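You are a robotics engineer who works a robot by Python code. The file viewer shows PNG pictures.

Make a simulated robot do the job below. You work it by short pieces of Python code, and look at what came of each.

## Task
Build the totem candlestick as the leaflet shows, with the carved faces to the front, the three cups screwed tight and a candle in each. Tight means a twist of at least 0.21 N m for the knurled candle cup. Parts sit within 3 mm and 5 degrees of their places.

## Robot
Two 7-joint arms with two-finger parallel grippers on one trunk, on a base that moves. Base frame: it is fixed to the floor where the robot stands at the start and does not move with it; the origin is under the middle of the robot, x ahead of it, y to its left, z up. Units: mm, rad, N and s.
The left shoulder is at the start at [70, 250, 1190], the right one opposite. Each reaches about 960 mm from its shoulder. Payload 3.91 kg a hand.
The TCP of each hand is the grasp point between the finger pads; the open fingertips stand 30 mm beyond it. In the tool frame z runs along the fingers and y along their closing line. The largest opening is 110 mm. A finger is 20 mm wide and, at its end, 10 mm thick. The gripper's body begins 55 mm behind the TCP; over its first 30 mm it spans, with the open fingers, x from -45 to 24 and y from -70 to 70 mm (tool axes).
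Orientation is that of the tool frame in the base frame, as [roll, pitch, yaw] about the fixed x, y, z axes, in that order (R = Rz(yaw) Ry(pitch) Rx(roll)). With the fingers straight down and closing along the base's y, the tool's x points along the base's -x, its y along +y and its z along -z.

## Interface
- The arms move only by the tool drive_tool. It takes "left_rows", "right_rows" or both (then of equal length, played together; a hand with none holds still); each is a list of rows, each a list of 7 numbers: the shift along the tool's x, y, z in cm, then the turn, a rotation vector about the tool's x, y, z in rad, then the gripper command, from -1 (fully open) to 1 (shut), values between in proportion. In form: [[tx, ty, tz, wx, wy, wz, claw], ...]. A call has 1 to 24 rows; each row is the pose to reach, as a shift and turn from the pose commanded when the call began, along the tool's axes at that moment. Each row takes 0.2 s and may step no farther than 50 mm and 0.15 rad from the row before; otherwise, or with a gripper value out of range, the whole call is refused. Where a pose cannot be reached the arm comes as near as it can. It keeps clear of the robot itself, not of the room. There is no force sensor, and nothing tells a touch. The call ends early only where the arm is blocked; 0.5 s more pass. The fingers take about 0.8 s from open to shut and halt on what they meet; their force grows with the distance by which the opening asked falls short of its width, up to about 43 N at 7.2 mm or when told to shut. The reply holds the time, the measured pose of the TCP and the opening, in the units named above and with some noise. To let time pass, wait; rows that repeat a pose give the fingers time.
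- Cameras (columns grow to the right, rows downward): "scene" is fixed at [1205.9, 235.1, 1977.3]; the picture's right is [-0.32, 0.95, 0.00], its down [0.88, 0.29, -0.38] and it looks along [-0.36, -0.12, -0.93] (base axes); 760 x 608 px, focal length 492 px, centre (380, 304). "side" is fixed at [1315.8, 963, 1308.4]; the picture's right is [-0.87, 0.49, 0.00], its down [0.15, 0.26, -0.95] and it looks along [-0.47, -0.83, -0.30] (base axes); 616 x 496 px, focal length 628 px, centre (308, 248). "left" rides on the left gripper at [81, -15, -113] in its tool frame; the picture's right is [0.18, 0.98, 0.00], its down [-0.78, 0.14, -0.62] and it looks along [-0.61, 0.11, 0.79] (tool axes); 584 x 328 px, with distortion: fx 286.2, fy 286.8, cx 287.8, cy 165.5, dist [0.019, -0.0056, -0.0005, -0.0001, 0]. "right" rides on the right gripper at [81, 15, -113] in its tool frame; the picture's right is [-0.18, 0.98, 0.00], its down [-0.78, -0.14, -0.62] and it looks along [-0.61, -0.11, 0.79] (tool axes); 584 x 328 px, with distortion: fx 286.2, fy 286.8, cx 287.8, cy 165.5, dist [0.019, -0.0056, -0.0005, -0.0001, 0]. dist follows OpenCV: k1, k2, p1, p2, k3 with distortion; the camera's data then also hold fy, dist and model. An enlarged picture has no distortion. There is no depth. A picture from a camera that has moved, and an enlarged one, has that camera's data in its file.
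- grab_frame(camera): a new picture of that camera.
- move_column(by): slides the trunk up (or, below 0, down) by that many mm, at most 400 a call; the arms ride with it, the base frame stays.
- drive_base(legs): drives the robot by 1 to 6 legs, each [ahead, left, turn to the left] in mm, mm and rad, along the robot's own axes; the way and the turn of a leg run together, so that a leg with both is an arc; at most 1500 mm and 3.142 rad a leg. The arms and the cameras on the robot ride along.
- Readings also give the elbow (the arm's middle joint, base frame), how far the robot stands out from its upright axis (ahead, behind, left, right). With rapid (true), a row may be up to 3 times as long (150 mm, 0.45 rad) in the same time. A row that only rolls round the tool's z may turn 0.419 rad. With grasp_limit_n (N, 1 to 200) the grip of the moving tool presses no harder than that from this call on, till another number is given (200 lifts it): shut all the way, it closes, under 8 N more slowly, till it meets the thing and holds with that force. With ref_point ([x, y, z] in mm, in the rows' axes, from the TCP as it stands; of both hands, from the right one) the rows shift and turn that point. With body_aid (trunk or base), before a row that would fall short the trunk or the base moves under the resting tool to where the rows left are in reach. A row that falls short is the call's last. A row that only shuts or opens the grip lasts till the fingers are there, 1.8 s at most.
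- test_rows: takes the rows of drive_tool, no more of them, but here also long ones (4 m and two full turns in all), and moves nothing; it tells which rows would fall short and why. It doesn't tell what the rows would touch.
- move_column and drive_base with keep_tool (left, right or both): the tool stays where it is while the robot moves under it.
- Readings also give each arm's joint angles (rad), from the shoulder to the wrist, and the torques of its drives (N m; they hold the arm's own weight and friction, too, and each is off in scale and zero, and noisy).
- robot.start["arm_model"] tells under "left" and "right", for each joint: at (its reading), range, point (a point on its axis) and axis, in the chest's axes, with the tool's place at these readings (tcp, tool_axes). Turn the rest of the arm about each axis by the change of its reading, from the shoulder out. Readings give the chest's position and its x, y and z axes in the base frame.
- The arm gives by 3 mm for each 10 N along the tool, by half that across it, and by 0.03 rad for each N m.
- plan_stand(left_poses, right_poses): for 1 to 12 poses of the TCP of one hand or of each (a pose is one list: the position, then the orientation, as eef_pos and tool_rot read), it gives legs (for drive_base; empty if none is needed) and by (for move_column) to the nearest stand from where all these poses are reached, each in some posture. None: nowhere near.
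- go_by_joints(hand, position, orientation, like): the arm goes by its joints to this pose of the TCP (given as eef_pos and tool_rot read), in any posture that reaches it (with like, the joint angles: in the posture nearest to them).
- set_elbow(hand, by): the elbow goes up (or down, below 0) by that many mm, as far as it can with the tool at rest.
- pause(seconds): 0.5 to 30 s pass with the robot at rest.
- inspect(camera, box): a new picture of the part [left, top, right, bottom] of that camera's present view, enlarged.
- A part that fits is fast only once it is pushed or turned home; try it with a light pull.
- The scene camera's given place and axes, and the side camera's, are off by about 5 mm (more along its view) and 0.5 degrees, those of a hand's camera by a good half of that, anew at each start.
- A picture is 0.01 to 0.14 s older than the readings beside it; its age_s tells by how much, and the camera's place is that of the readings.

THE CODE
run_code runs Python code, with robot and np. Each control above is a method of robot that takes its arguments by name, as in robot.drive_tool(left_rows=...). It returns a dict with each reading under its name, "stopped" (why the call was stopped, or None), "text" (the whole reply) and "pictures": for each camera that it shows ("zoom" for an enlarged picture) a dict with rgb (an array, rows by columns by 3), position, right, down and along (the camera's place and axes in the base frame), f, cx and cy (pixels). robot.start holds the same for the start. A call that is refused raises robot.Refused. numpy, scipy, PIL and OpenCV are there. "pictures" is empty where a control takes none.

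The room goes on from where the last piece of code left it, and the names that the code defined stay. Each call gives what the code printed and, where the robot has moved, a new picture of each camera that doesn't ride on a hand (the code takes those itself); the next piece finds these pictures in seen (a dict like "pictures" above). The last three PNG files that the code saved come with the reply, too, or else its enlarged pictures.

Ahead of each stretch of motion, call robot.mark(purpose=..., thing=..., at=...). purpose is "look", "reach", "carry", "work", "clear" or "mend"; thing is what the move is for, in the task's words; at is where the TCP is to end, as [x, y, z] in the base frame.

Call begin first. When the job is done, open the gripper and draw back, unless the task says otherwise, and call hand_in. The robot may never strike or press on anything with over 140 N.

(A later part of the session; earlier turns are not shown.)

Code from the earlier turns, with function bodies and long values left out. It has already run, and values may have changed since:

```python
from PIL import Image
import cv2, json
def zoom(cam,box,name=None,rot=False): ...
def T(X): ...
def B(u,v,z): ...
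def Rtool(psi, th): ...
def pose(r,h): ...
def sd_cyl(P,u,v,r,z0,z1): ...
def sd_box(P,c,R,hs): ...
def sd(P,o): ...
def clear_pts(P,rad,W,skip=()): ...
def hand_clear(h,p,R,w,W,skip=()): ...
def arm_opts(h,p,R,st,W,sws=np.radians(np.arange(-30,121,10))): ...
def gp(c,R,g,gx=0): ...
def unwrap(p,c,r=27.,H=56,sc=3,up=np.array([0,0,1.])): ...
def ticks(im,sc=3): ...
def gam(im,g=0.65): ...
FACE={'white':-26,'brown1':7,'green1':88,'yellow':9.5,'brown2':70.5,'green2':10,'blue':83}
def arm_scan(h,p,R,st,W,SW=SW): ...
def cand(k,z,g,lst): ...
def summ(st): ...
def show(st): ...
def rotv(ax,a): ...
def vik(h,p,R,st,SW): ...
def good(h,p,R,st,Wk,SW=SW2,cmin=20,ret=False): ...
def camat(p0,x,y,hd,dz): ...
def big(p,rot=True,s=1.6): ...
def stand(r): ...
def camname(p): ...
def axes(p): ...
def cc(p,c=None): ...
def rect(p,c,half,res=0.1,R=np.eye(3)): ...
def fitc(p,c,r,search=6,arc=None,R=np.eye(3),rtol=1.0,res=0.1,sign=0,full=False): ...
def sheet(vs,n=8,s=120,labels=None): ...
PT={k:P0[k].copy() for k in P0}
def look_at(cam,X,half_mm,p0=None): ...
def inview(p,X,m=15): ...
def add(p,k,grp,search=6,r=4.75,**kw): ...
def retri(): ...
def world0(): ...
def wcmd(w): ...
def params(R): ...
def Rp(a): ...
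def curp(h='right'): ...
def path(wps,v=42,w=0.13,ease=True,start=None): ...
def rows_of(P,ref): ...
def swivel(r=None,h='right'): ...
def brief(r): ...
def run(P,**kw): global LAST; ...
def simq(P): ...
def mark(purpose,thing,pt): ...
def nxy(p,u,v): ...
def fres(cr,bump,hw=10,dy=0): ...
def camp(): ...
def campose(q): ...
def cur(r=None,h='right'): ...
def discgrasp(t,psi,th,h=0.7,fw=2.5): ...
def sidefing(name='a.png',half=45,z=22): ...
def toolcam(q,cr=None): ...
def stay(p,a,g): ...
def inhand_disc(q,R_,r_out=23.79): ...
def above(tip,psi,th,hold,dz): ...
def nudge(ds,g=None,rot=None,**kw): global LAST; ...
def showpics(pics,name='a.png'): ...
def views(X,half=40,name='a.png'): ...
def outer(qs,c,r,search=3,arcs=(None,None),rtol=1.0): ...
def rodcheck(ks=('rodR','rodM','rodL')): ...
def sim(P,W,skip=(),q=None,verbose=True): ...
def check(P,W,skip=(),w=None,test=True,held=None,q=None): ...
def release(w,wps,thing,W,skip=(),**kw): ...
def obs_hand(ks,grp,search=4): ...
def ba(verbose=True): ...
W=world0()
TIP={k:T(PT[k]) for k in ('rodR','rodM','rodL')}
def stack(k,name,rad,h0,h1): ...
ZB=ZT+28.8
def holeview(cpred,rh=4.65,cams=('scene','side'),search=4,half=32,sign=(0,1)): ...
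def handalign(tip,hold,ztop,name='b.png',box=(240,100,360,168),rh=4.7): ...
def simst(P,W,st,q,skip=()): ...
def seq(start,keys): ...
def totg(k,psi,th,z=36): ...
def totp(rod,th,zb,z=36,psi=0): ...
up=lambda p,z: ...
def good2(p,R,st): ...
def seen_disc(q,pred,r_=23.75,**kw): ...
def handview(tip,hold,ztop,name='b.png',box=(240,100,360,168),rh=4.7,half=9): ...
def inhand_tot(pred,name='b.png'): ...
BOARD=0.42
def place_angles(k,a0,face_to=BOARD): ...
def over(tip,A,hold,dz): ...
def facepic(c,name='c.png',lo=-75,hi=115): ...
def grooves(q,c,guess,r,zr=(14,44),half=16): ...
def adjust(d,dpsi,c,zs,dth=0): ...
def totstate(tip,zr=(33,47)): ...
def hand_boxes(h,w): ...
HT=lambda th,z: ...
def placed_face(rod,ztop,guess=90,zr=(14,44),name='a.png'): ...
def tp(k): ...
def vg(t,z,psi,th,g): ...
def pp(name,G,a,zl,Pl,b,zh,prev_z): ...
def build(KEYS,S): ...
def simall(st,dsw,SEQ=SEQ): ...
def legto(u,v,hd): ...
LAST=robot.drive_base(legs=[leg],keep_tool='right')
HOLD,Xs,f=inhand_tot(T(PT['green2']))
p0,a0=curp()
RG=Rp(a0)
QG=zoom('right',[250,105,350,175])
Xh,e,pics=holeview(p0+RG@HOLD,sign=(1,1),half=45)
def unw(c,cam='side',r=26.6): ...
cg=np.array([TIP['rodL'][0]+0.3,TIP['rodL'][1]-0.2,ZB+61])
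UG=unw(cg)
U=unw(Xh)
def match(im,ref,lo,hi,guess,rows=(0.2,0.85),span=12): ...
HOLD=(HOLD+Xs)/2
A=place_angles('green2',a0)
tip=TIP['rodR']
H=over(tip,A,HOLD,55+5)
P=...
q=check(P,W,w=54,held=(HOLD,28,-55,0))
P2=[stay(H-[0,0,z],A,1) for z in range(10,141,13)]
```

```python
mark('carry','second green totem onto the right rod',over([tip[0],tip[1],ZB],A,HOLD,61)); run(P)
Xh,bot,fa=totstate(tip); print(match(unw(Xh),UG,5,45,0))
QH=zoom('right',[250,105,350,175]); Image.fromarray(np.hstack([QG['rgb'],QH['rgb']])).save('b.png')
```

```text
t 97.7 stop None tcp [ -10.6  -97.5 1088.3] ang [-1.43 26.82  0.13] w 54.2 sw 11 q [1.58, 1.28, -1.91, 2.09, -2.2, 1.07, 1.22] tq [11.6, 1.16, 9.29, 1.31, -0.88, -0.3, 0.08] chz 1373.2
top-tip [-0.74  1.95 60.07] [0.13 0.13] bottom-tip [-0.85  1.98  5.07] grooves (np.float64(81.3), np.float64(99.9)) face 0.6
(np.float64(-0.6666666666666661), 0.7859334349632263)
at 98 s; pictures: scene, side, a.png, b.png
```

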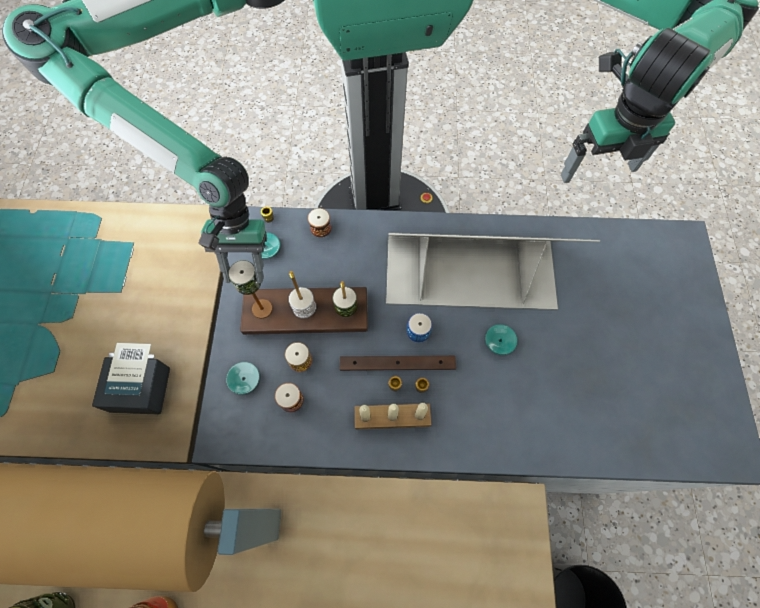

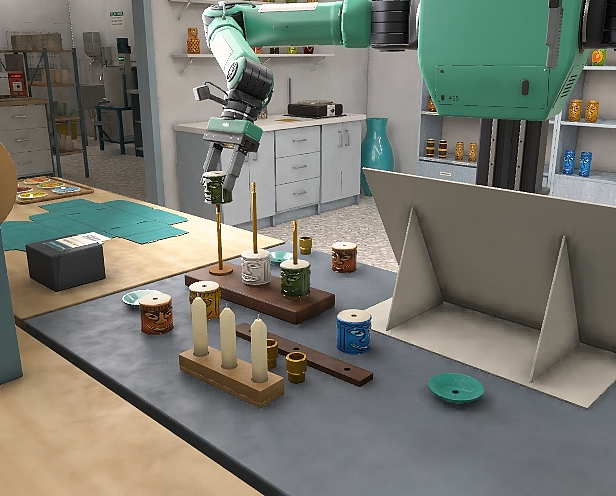

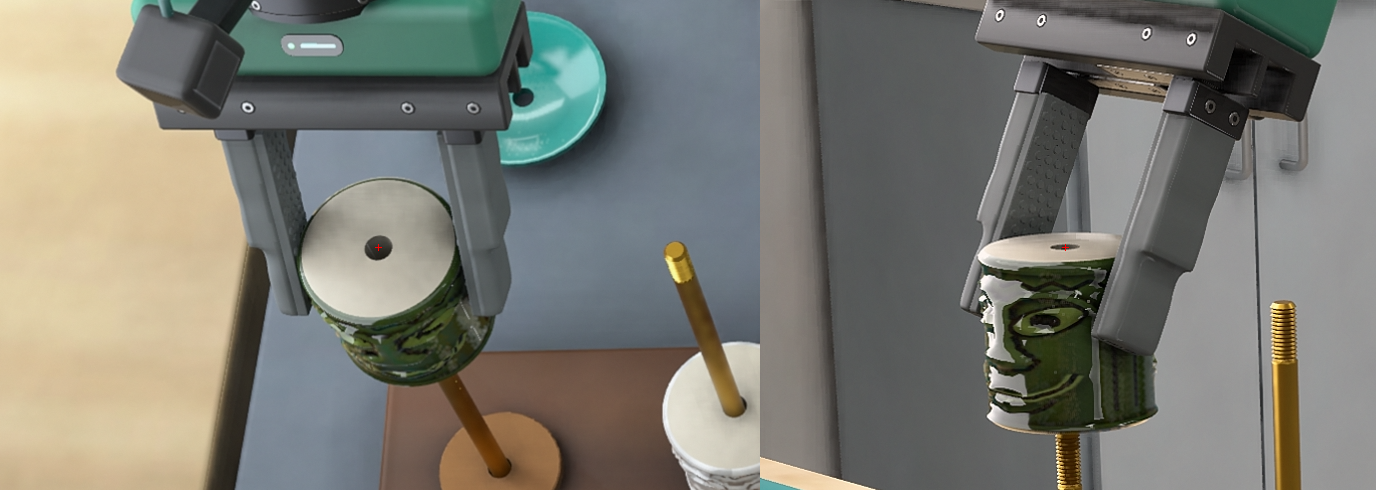

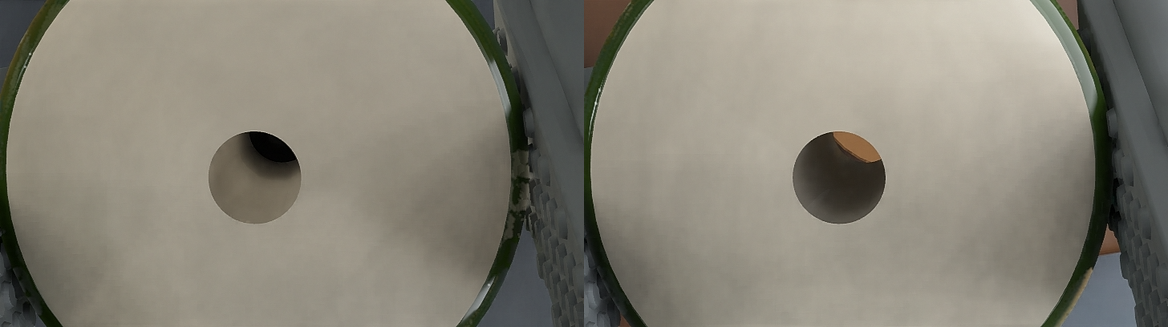

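```python
def thread_tot(tip,bot,Xh,zb,box=(250,105,350,175),stage=54):
    d=(tip-bot)[:2]*0.93; h=bot[2]-tip[2]; total=Xh[2]-(zb+55.2)
    zs=[-(h-3),-(h+0),-(h+4),-(h+13),-(h+29),-(h+48)]
    nudge([[d[0],d[1],z] for z in zs])
    p0,R0=cur(); X2,e,pics=holeview(p0+R0@HOLD,sign=(1,1),half=45); showpics(pics); print('top-tip',(X2-tip).round(2),e,'expected dz',round(Xh[2]+zs[-1]-tip[2],1))
    QH=zoom('right',list(box)); Image.fromarray(np.hstack([QG['rgb'],QH['rgb']])).save('b.png')
    ok=abs(X2[2]-Xh[2]-zs[-1])<1.5 and np.linalg.norm((X2-tip)[:2])<1.3
    if not ok: print('CHECK'); return False
    rest=X2[2]-(zb+55.2); d=(tip-X2)[:2]*0.8
    zs=[rest*f for f in ((0.2,0.5,0.8,0.95,1) if rest>60 else (0.4,0.85,1))]
    nudge([[d[0],d[1],-z] for z in zs]); return True
if thread_tot(tip,bot,Xh,ZB+6):
    p0,a0=curp(); print(p0+cur()[1]@HOLD); qs=views(p0+cur()[1]@HOLD-[0,0,27],45,'c.png'); stack('rodR','greenR',28,6,61); rodcheck(('rodL',))
```

```text
t 99.5 stop None tcp [  -9.9 -100.  1035.7] ang [-1.54 27.04  0.12] w 54.4 sw 14 q [1.47, 1.24, -1.93, 2.03, -2.31, 0.99, 1.28] tq [10.95, 2.5, 8.64, 2.15, -0.56, -0.46, 0.02] chz 1373.1
top-tip [0.44 0.61 7.81] [0.17 0.17] expected dz 7.0
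t 100.8 stop None tcp [ -8.5 -99.5 948. ] ang [-1.6  26.81  0.26] w 54.4 sw 20 q [1.35, 1.15, -2.0, 1.91, -2.47, 0.86, 1.42] tq [12.24, 4.99, 8.54, 2.85, -0.67, -0.61, 0.01] chz 1368.2
[-7.54194102e-01 -9.99118711e+01  9.49978329e+02]
{'rodL': [[0.36, 0.0, 0.82], [0.0, 0.0, 0.95]]}
at 101 s; pictures: scene, side, a.png, b.png, c.png
```

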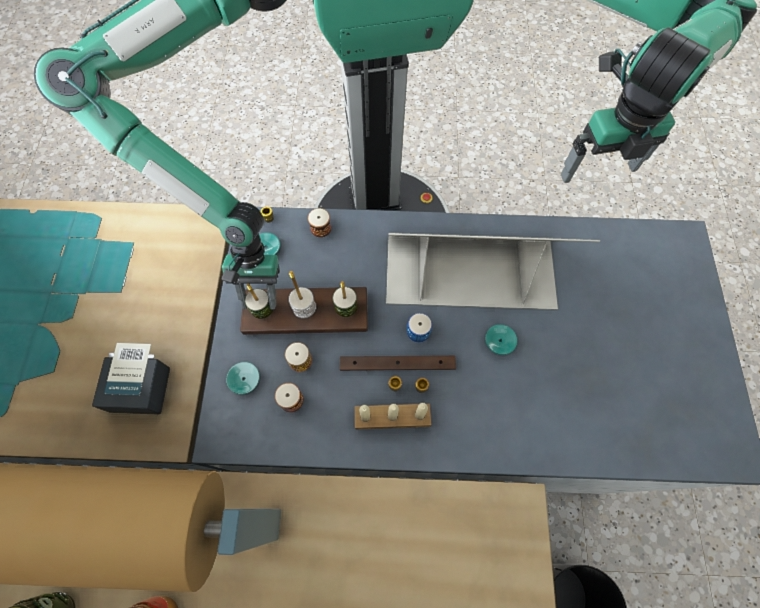

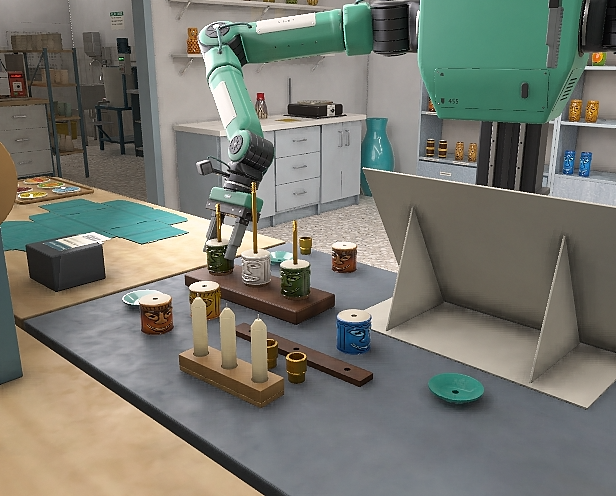

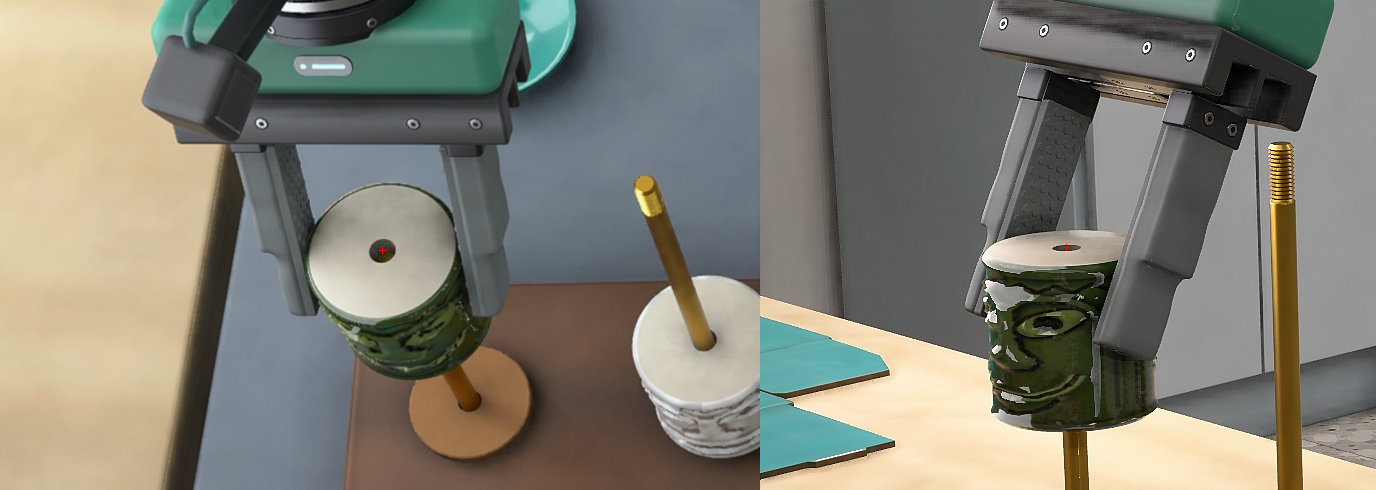

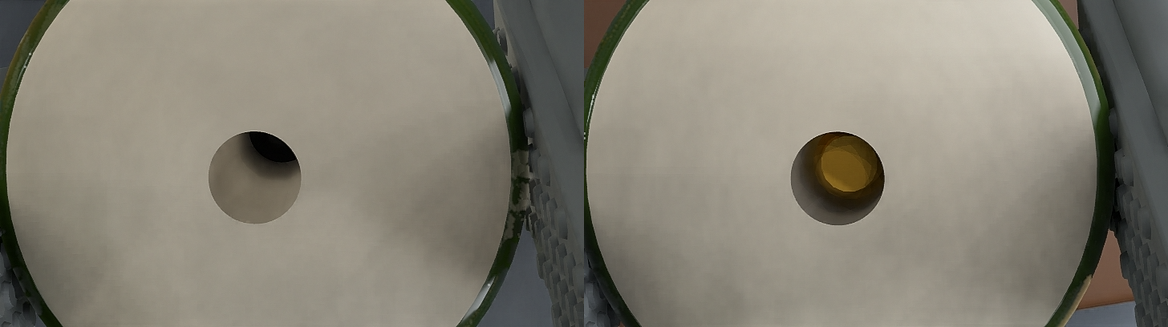

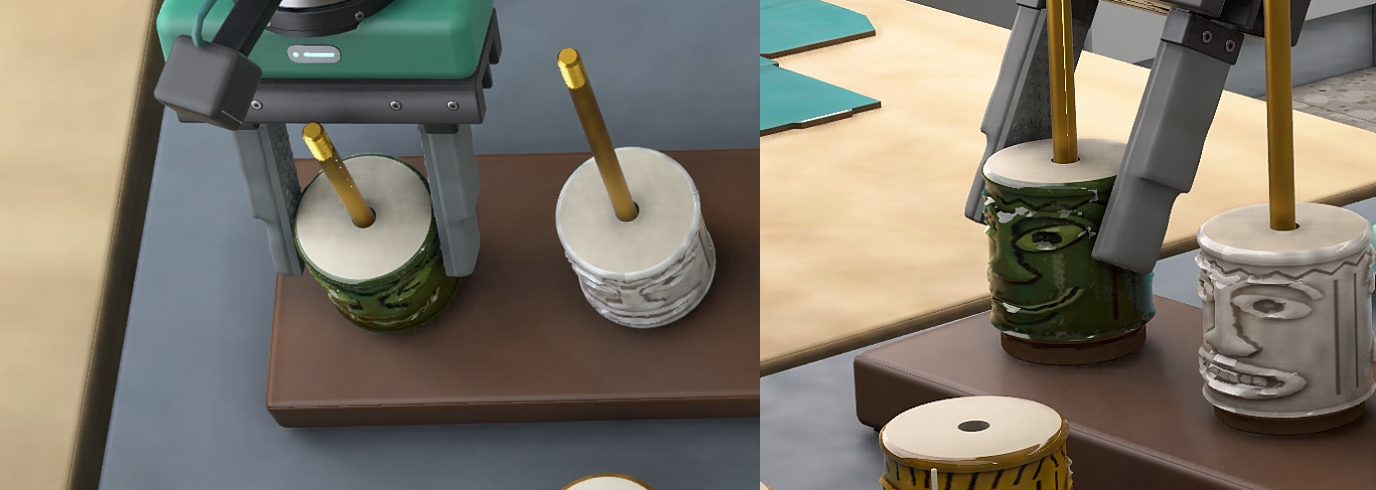

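```python
p0,a0=curp()
bd=tp('barL')-tp('barR'); psib=np.degrees(np.arctan2(bd[1],bd[0])); bd/=np.linalg.norm(bd); Gb=tp('barM')+bd*62+[0,0,19.8]; print(psib,Gb)
release(70,[(p0+[-6,0,45],(-1,27),None),(p0+[0,0,135],(3,26),None)],'second green totem',W,skip=('board','discR'))
placed_face('rodR',ZB+61)
P=path([([75,-30,1120],(25,18),wcmd(60)),([125,150,1090],(60,8),wcmd(46)),(Gb+[-3,-10,120],(86,1),wcmd(44)),(Gb+[0,0,50],(psib,0),None),(Gb+[0,0,12],(psib,0),None)]); q=check(P,W)
sim([stay(Gb,(psib,0),0)],W,q=q); print(hand_clear('right',Gb,Rtool(psib,0),44,W,skip=('bar',)))
```

```text
89.42453950822362 [130.62120146 281.32165533 890.67098101]
6 rows; hand clearance 6.4 greenR at row 0; [6, 6, 20, 30, 31, 37]
arm clearance (np.float64(79.1), 'rodR', 0) joint margin (np.float64(0.4), 5, 0) max step 0.10 err 0.0001 min q6 0.85 end q [1.6, 1.28, -1.94, 2.07, -2.15, 1.03, 1.11] elbow [-304. -386. 1366.]
t 102.7 stop None tcp [ -10.2  -99.3 1083.8] ang [ 3.04 26.26 -0.  ] w 70.4 sw 11 q [1.56, 1.29, -1.9, 2.08, -2.17, 1.03, 1.11] tq [10.42, 0.99, 9.02, 0.76, -0.73, -0.26, 0.11] chz 1374.3
rodR centre-rod [0.5  0.92] r 25.59 grooves (np.float64(81.1), np.float64(99.9)) face 0.5
16 rows; hand clearance 6.2 bar at row 15; [38, 33, 44, 57, 75, 89, 96, 103, 114, 104, 98, 85, 53, 21, 10, 6]
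arm clearance (np.float64(21.0), 'stand', 15) joint margin (np.float64(0.31), 2, 15) max step 0.20 err 0.0001 min q6 1.02 end q [1.23, -0.09, -1.85, 0.4, -1.48, 1.16, -0.87] elbow [-145.   80. 1237.]
every row is in reach
arm clearance (np.float64(7.2), 'stand', 0) joint margin (np.float64(0.27), 4, 0) max step 0.10 err 0.0000 min q6 1.16 end q [1.2, -0.13, -1.84, 0.3, -1.47, 1.16, -0.92] elbow [-154.   95. 1228.]
(np.float64(5.90918036886281), 'cup3')
at 103 s; pictures: scene, side, a.png
```

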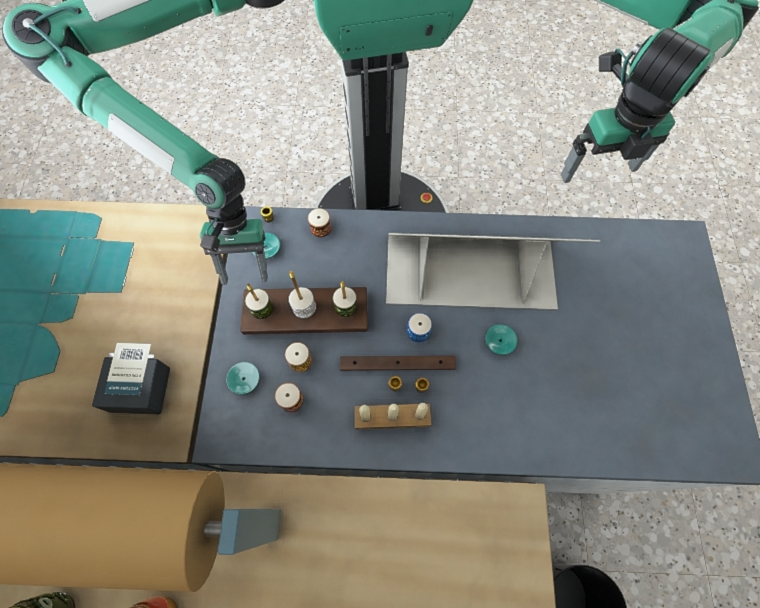

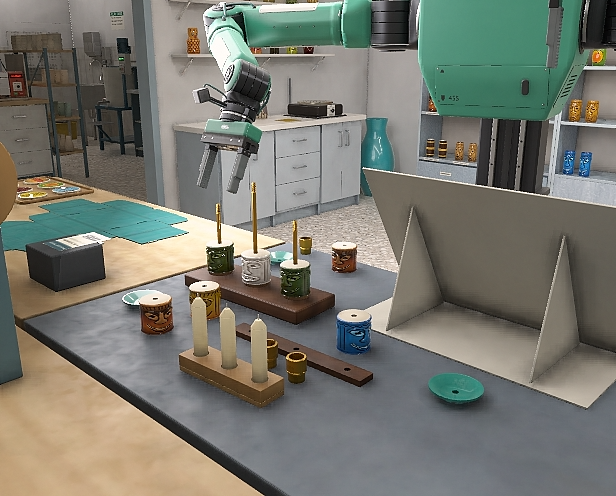

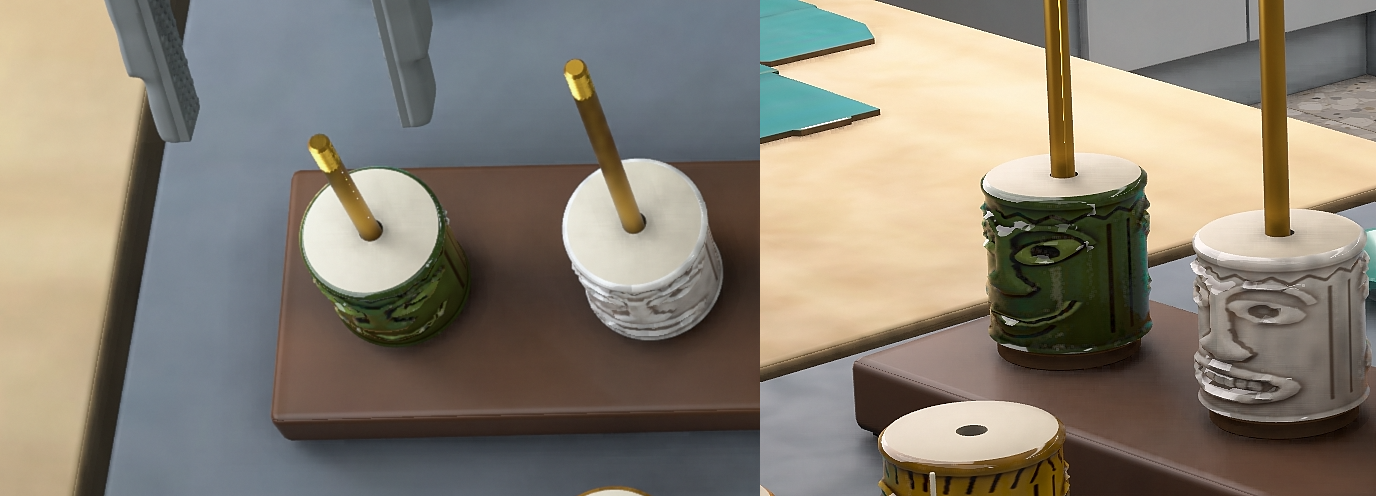

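```python
Gb=tp('barM')-bd*45+[0,0,19.8]
P=path([([70,-45,1115],(25,18),wcmd(60)),([122,85,1085],(60,8),wcmd(50)),(Gb+[-2,-10,120],(86,1),wcmd(48)),(Gb+[0,0,50],(psib,0),None),(Gb,(psib,0),None)]); q=check(P,W)
Pb=np.array([TIP['rodM'][0]+0.33,-45,ZB+71+19.8])
Wx={k:W[k] for k in ('rodR','rodM','rodL','greenR','whiteM')}
for k in Wx: print(k,hand_clear('right',Pb,Rtool(90.4,0),44,{k:Wx[k]}),hand_clear('right',Pb-[0,0,2],Rtool(90.4,0),44,{k:Wx[k]}))
P2=path([(up(Gb,1020),(psib,0),None),(up(Pb,1140),(90.4,0),None),(Pb,(90.4,0),None)],start=(Gb,np.array([psib,0,0]))); sim(P2,W,q=q)
```

```text
16 rows; hand clearance 8.0 bar at row 15; [39, 35, 42, 50, 61, 76, 87, 92, 89, 89, 92, 86, 63, 25, 8, 7]
arm clearance (np.float64(52.7), 'rodM', 15) joint margin (np.float64(0.5), 4, 0) max step 0.20 err 0.0001 min q6 1.02 end q [1.26, 0.22, -1.89, 0.77, -1.51, 1.09, -0.79] elbow [-121.  -40. 1250.]
every row is in reach
rodR (np.float64(8.530502754062367), 'rodR') (np.float64(7.287877109060827), 'rodR')
rodM (np.float64(3.20126935837778), 'rodM') (np.float64(3.0854644239221667), 'rodM')
rodL (np.float64(69.79090181747581), 'rodL') (np.float64(68.14053709377276), 'rodL')
greenR (np.float64(21.305383803713525), 'greenR') (np.float64(21.305383803713525), 'greenR')
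whiteM (np.float64(12.560413283101596), 'whiteM') (np.float64(12.560413283101596), 'whiteM')
arm clearance (np.float64(49.2), 'rodM', 14) joint margin (np.float64(0.56), 3, 14) max step 0.15 err 0.0001 min q6 1.08 end q [1.49, 0.94, -2.01, 1.69, -1.69, 1.08, -0.61] elbow [-202. -303. 1346.]
at 103 s; pictures: scene, side
```

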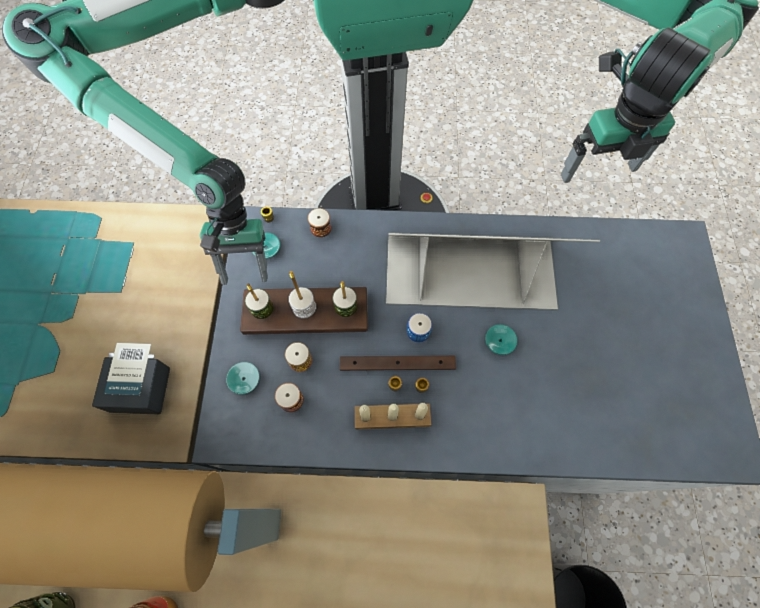

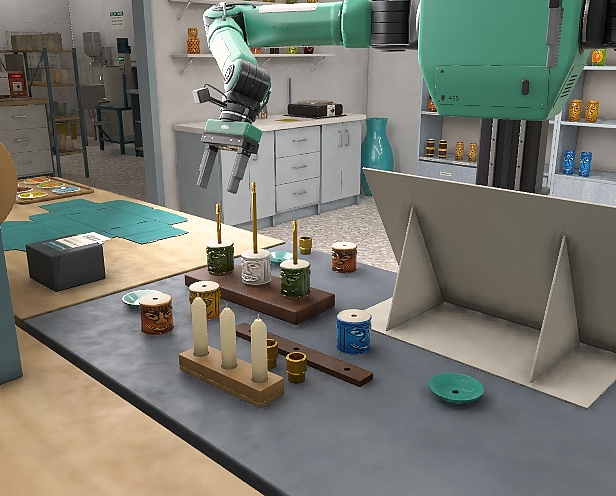

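```python
Gb=tp('barM')-bd*49+[0,0,19.8]
P=path([([70,-45,1115],(25,18),wcmd(60)),([122,85,1085],(60,8),wcmd(50)),(Gb+[-2,-10,120],(86,1),wcmd(48)),(Gb+[0,0,50],(psib,0),None),(Gb+[0,0,1.5],(psib,0),None)])
mark('reach','wooden bar',Gb); run(P)
p0,R0=cur(); Image.fromarray(camp()['rgb']).save('b.png')
q=look_at('right',PT['barM'],20,camp()); tc=toolcam(q); f=fitc(tc,R0.T@(tp('barM')-p0),4.8,4,R=R0.T,sign=1); Xs=tc['position']+(f['X']-tc['position'])*4.82/f['r']; print(f['X'],f['r'],Xs)
a=sidefing()
```

```text
t 106.9 stop None tcp [129.2 169.5 891. ] ang [89.41 -0.25 -0.11] w 48.6 sw 14 q [1.27, 0.24, -1.88, 0.82, -1.54, 1.09, -0.77] tq [20.93, 1.67, 6.08, -0.91, -0.04, -0.21, 0.04] chz 1376.2
[49.66590845 -0.35406332 19.9445336 ] 4.82384189774927 [49.69158115 -0.34443951 19.84039797]
at 107 s; pictures: scene, side, b.png, a.png
```

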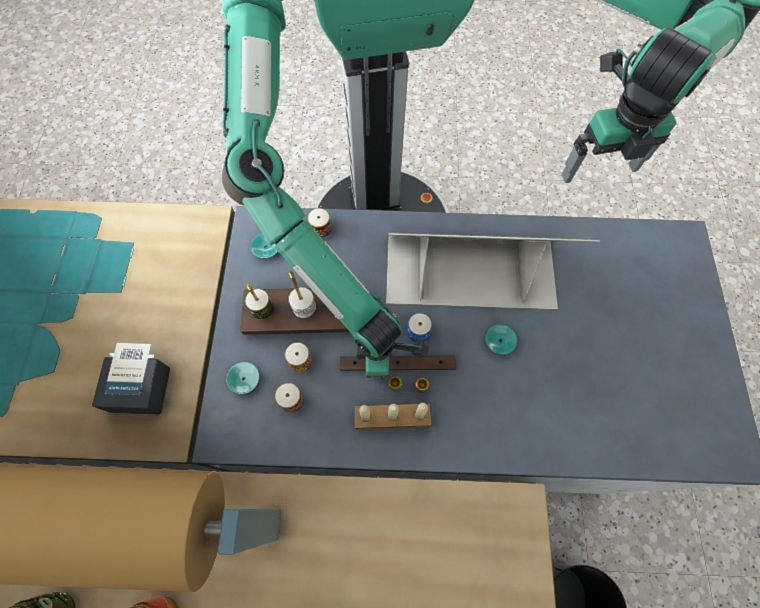

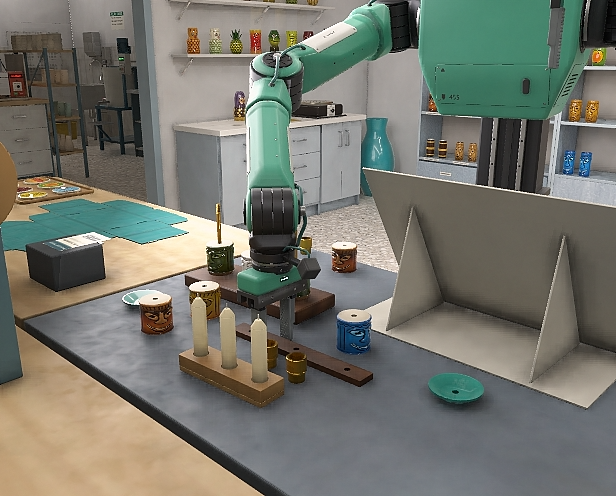

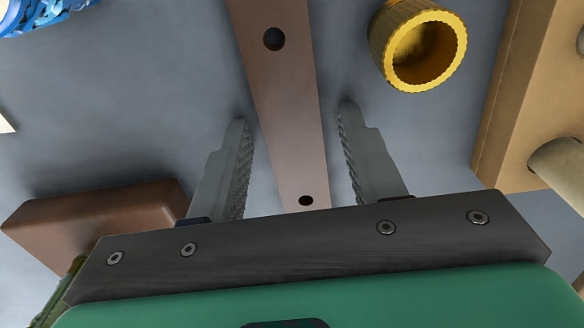

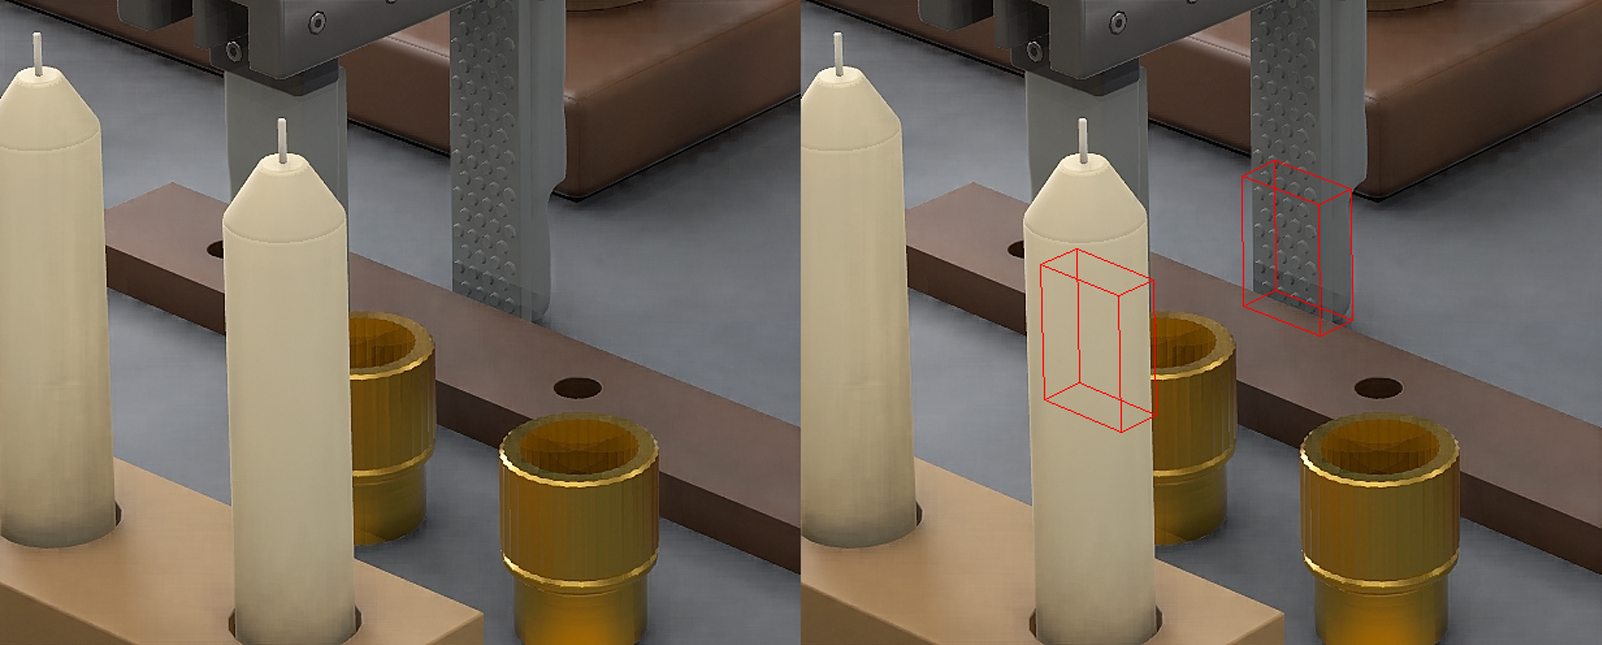

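```python
q=look_at('right',PT['cup2'],22,camp()); f=fitc(cc(q),PT['cup2'],10.9,3,rtol=0.8); print('cup bore',f['r'],f['e'],T(f['X']),T(PT['cup2'])); Image.fromarray(gam(f['vis'])).save('c.png'); CUPQ=(q,f)
nudge([[0,0,0]],g=[1.0],grasp_limit_n=43)
assert 26<LAST['right_gripper_width']<34
def bar_inhand():
    p0,R0=cur(); out=[]
    for x in (49.6,-50.4):
        c0=np.array([x,0.2,19.9]); q=look_at('right',B(*(p0+R0@c0)),16,camp()); tc=toolcam(q); f=fitc(tc,c0,4.8,3,sign=1); out.append(f['X'])
    return np.array(out)
BH=bar_inhand(); print(BH); p0,a0=curp(); HOLD=BH[0]; W.pop('bar')
yaw_in=np.degrees(np.arctan2(-(BH[0]-BH[1])[1],(BH[0]-BH[1])[0])); print('bar yaw in hand',yaw_in)
A=(90+BOARD-yaw_in,a0[1],a0[2]); tip=TIP['rodM']; H=over(tip,A,HOLD,10+5)
P=path([(p0+[0,0,70],a0,None),(np.array([105,60,1075.]),A,None),(H+[42,10,18],A,None),(H+[0,0,11],A,None),(H,A,None)])
q=check(P,W,w=32)
g=np.array([[x,y,z] for x in np.linspace(-85,185,28) for y in (-16,0,16) for z in (20,30)]); print([int(clear_pts(p+g@R.T,0,W)[0]) for p,R,_,_ in P])
```

```text
cup bore 10.904581908108192 0.06891225117199618 [182.60968526 211.56871483 898.0022759 ] [183.35580776 211.58225397 898.0022759 ]
t 107.9 stop None tcp [129.7 169.  890.9] ang [89.45 -0.32  0.18] w 30.9 sw 15 q [1.27, 0.24, -1.88, 0.82, -1.54, 1.1, -0.78] tq [21.33, 1.31, 6.03, -0.63, -0.15, -0.15, 0.06] chz 1376.2
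[[ 49.66430522   0.26656498  19.9       ]
 [-49.6077237    0.31897931  19.9       ]]
bar yaw in hand 0.030251416456653368
12 rows; hand clearance 27.1 cup2 at row 0; [27, 36, 70, 79, 84, 77, 71, 56, 41, 36, 41, 38]
arm clearance (np.float64(63.4), 'rodM', 0) joint margin (np.float64(0.64), 6, 9) max step 0.13 err 0.0001 min q6 1.12 end q [1.69, 1.04, -1.9, 1.82, -1.57, 1.34, -0.63] elbow [-227. -329. 1396.]
every row is in reach
[22, 32, 54, 77, 97, 91, 80, 66, 50, 30, 17, 4]
at 108 s; pictures: scene, side, c.png
```

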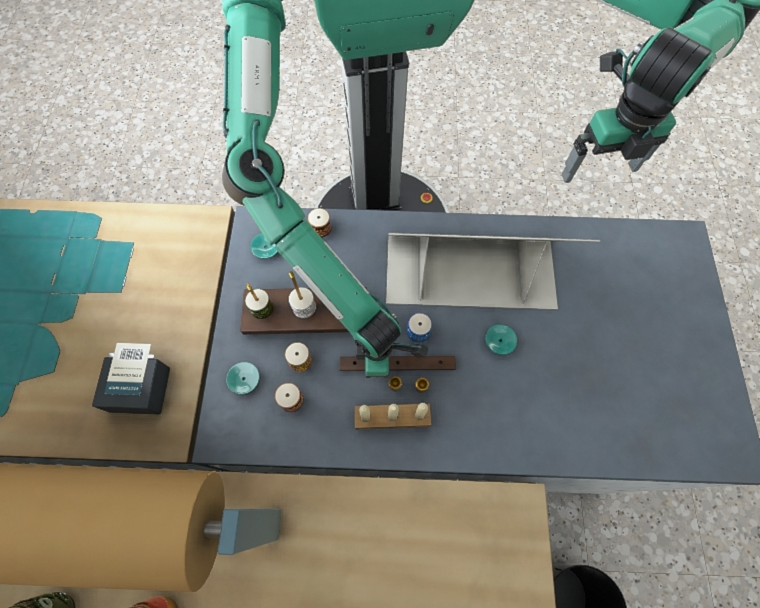

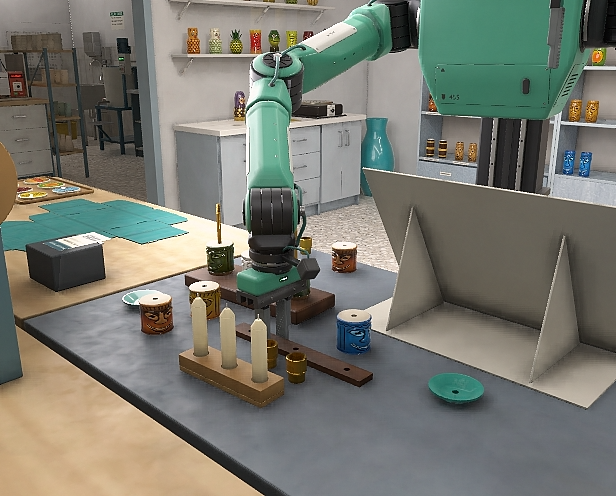

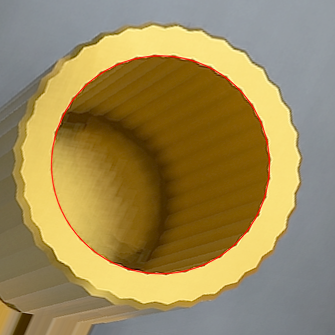

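```python
mark('carry','wooden bar onto the three rods',over([tip[0],tip[1],ZB],A,HOLD,71)); run(P)
def barstate():
    p0,R0=cur(); out={}; vs=[]
    for k,dx in (('rodR',-100),('rodM',0),('rodL',100)):
        X,e,pics=holeview(p0+R0@(HOLD+[dx,0,0]),rh=4.8,search=3.5,half=25); out[k]=X; print(k,(X-TIP[k]).round(2),e,[round(f['r'],2) for q,f in pics]); vs+=[gam(f['vis']) for q,f in pics]
    Image.fromarray(sheet(vs,6,200)).save('a.png')
    d=out['rodL']-out['rodR']; print('yaw %.2f pitch %.2f'%(np.degrees(np.arctan2(-d[0],d[1])),np.degrees(np.arctan2(d[2],d[1])))); return out
BS=barstate(); print(bar_inhand())
p0,R0=cur(); q=look_at('right',B(*(p0+R0@HOLD)),14,camp()); Image.fromarray(gam(q['rgb'])).save('b.png')
```

```text
t 111.5 stop None tcp [  -2.1  -50.5 1119.9] ang [90.22 -0.52  0.23] w 30.9 sw 11 q [1.67, 1.05, -1.87, 1.84, -1.58, 1.36, -0.62] tq [14.34, 0.06, 9.57, -0.17, -0.07, -0.24, 0.03] chz 1377.3
rodR [-8.800e-01  2.000e-02  7.057e+01] [0.58 0.58] [np.float64(4.76), np.float64(4.56)]
rodM [ 0.14 -0.61 15.02] [0.11 0.11] [np.float64(4.81), np.float64(4.46)]
rodL [ 0.34 -0.33 69.75] [0.15 0.15] [np.float64(4.78), np.float64(4.59)]
yaw 0.07 pitch -0.23
[[ 49.61792243   0.3079083   19.9       ]
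 [-49.64452935   0.40341014  19.9       ]]
at 112 s; pictures: scene, side, a.png, b.png
```

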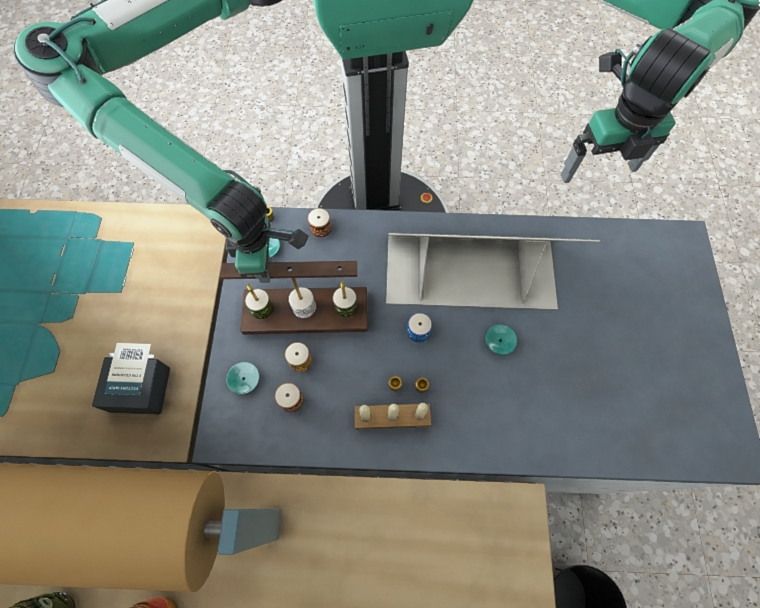

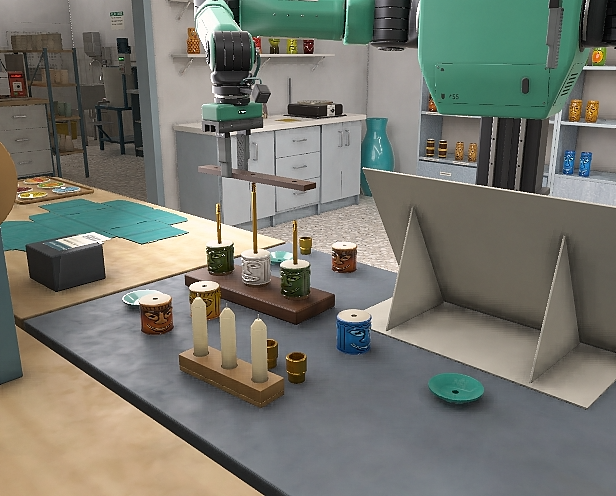

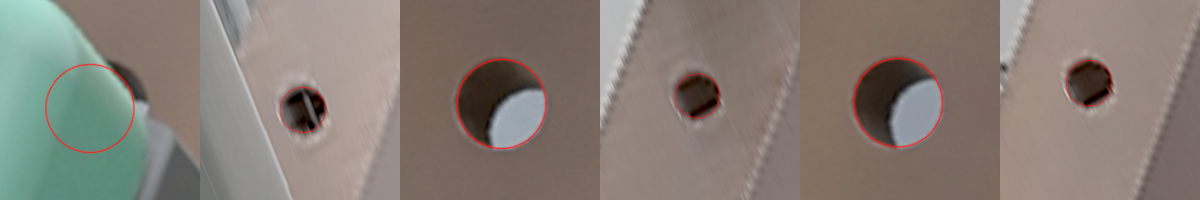

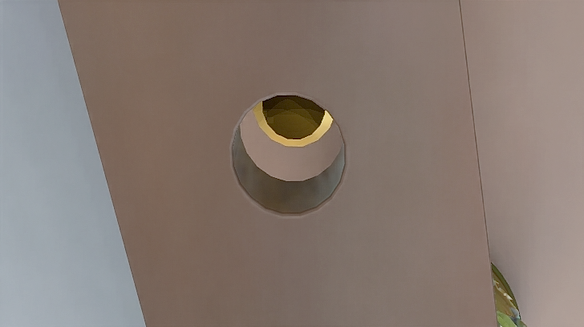

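```python
adjust([-0.15,0.5],0.15,BS['rodM'],[-2,-5,-9,-19,-36,-50,-56])
BS=barstate(); print(bar_inhand()); rodcheck(('rodM',))
p0,R0=cur(); q=look_at('right',B(*(p0+R0@(HOLD-[100,0,0]))),14,camp()); q2=look_at('right',B(*(p0+R0@HOLD)),14,camp()); Image.fromarray(gam(np.hstack([q['rgb'][:320],q2['rgb'][:320]]))).save('b.png')
qs=[look_at('side',B(*TIP[k]),22) for k in ('rodR','rodL')]; Image.fromarray(np.hstack([x['rgb'][:490] for x in qs])).save('c.png')
```

```text
t 113.4 stop None tcp [  -2.3  -49.2 1063.2] ang [90.66 -0.15  0.15] w 30.9 sw 13 q [1.6, 1.02, -1.93, 1.8, -1.64, 1.25, -0.62] tq [15.02, 0.43, 8.96, 0.25, -0.02, -0.01, 0.09] chz 1375.5
rodR [ 0.87  0.41 13.27] [0.1 0.1] [np.float64(4.77), np.float64(4.58)]
rodM [  0.18  -0.1  -41.49] [0.06 0.06] [np.float64(4.81), np.float64(4.76)]
rodL [-0.38  0.14 13.85] [0.06 0.06] [np.float64(4.76), np.float64(4.64)]
yaw 0.78 pitch 0.17
[[ 49.8714092    1.11204117  19.9       ]
 [-49.63211034   0.38696414  19.9       ]]
{'rodM': [[0.0, 0.0, 0.79], [0.0, 0.0, 0.77]]}
at 113 s; pictures: scene, side, a.png, b.png, c.png
```

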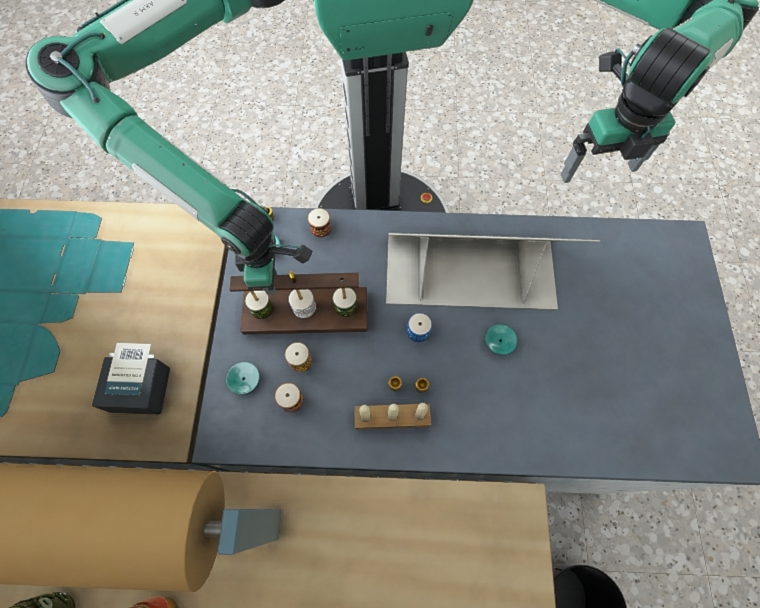

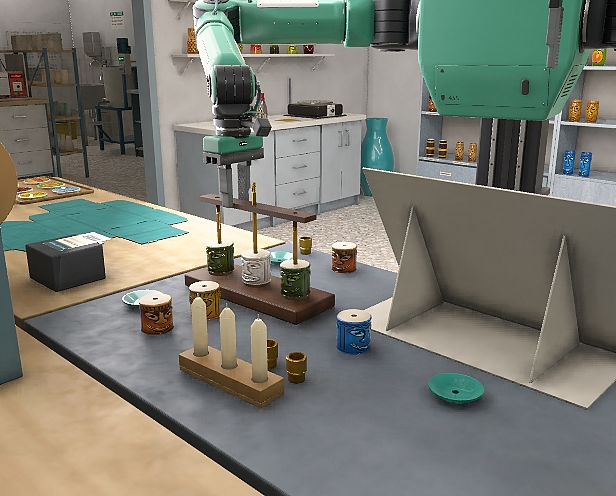

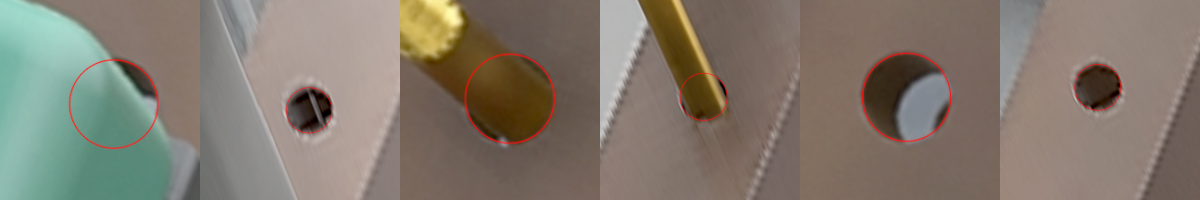

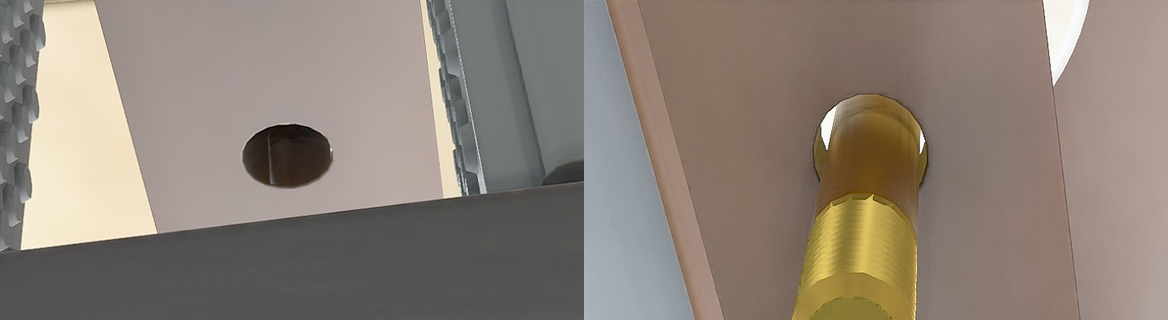

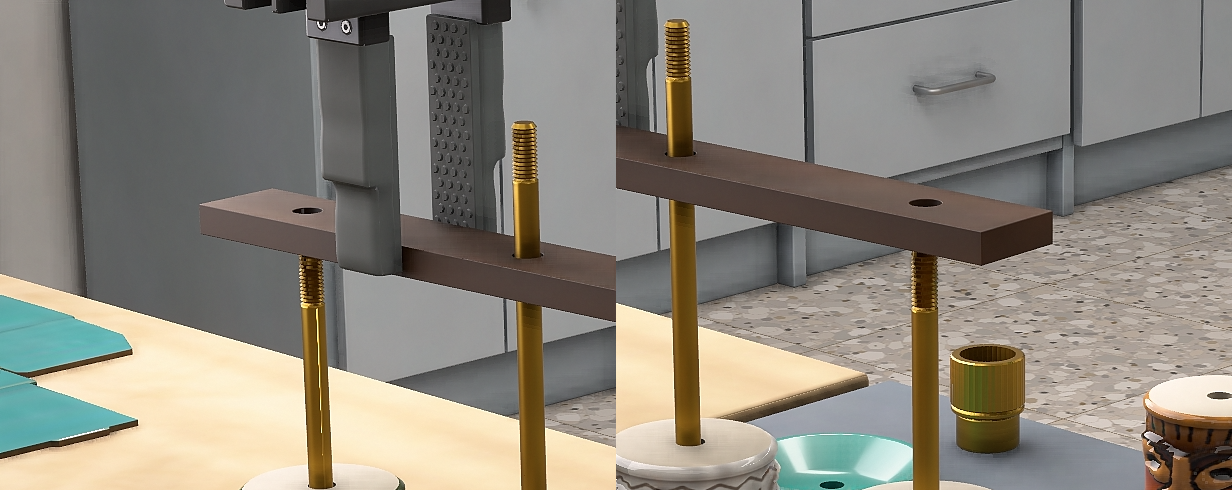

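```python
adjust([-0.15,-0.1],-0.2,BS['rodM'],[-2,-4.5,-8,-16,-30])
p0,R0=cur(); print(p0+R0@HOLD, bar_inhand())
qs=[look_at('side',B(*TIP[k])-[0,0,15],22) for k in ('rodR','rodL')]; Image.fromarray(np.hstack([x['rgb'][:490] for x in qs])).save('c.png')
ok=abs((p0+R0@HOLD)[2]-(1043.3-30))<2
if ok:
    nudge([[0,0,z] for z in (-16,-36,-48,-52.2)]); p0,R0=cur(); print(p0+R0@HOLD)
    qs=views([-2,0,ZB+80],110); rodcheck()
```

```text
t 114.9 stop None tcp [  -3.2  -49.5 1033.8] ang [90.65 -0.16  0.11] w 30.9 sw 15 q [1.55, 1.0, -1.94, 1.78, -1.67, 1.2, -0.62] tq [15.29, 1.94, 9.08, 0.56, -0.08, -0.09, 0.09] chz 1375.5
[-3.53100620e+00  1.52411819e-01  1.01371968e+03] [[ 48.76198388   0.07972382  19.9       ]
 [-49.62868094   0.38000853  19.9       ]]
t 116.1 stop None tcp [ -1.6 -48.4 980.9] ang [90.63 -0.2   0.16] w 30.9 sw 17 q [1.47, 0.96, -1.97, 1.71, -1.71, 1.1, -0.61] tq [15.05, 2.59, 8.73, 1.27, -0.07, -0.47, 0.07] chz 1376.7
[ -1.93428597   1.15410265 960.8487809 ]
{'rodR': [[0.0, 0.0, 0.68], [0.65, 9.82, 0.73]], 'rodM': [[1.68, 2.68, 0.58], [9.18, -5.51, 0.48]], 'rodL': [[0.36, -0.36, 0.78], [0.0, 0.0, 0.92]]}
at 116 s; pictures: scene, side, c.png, a.png
```

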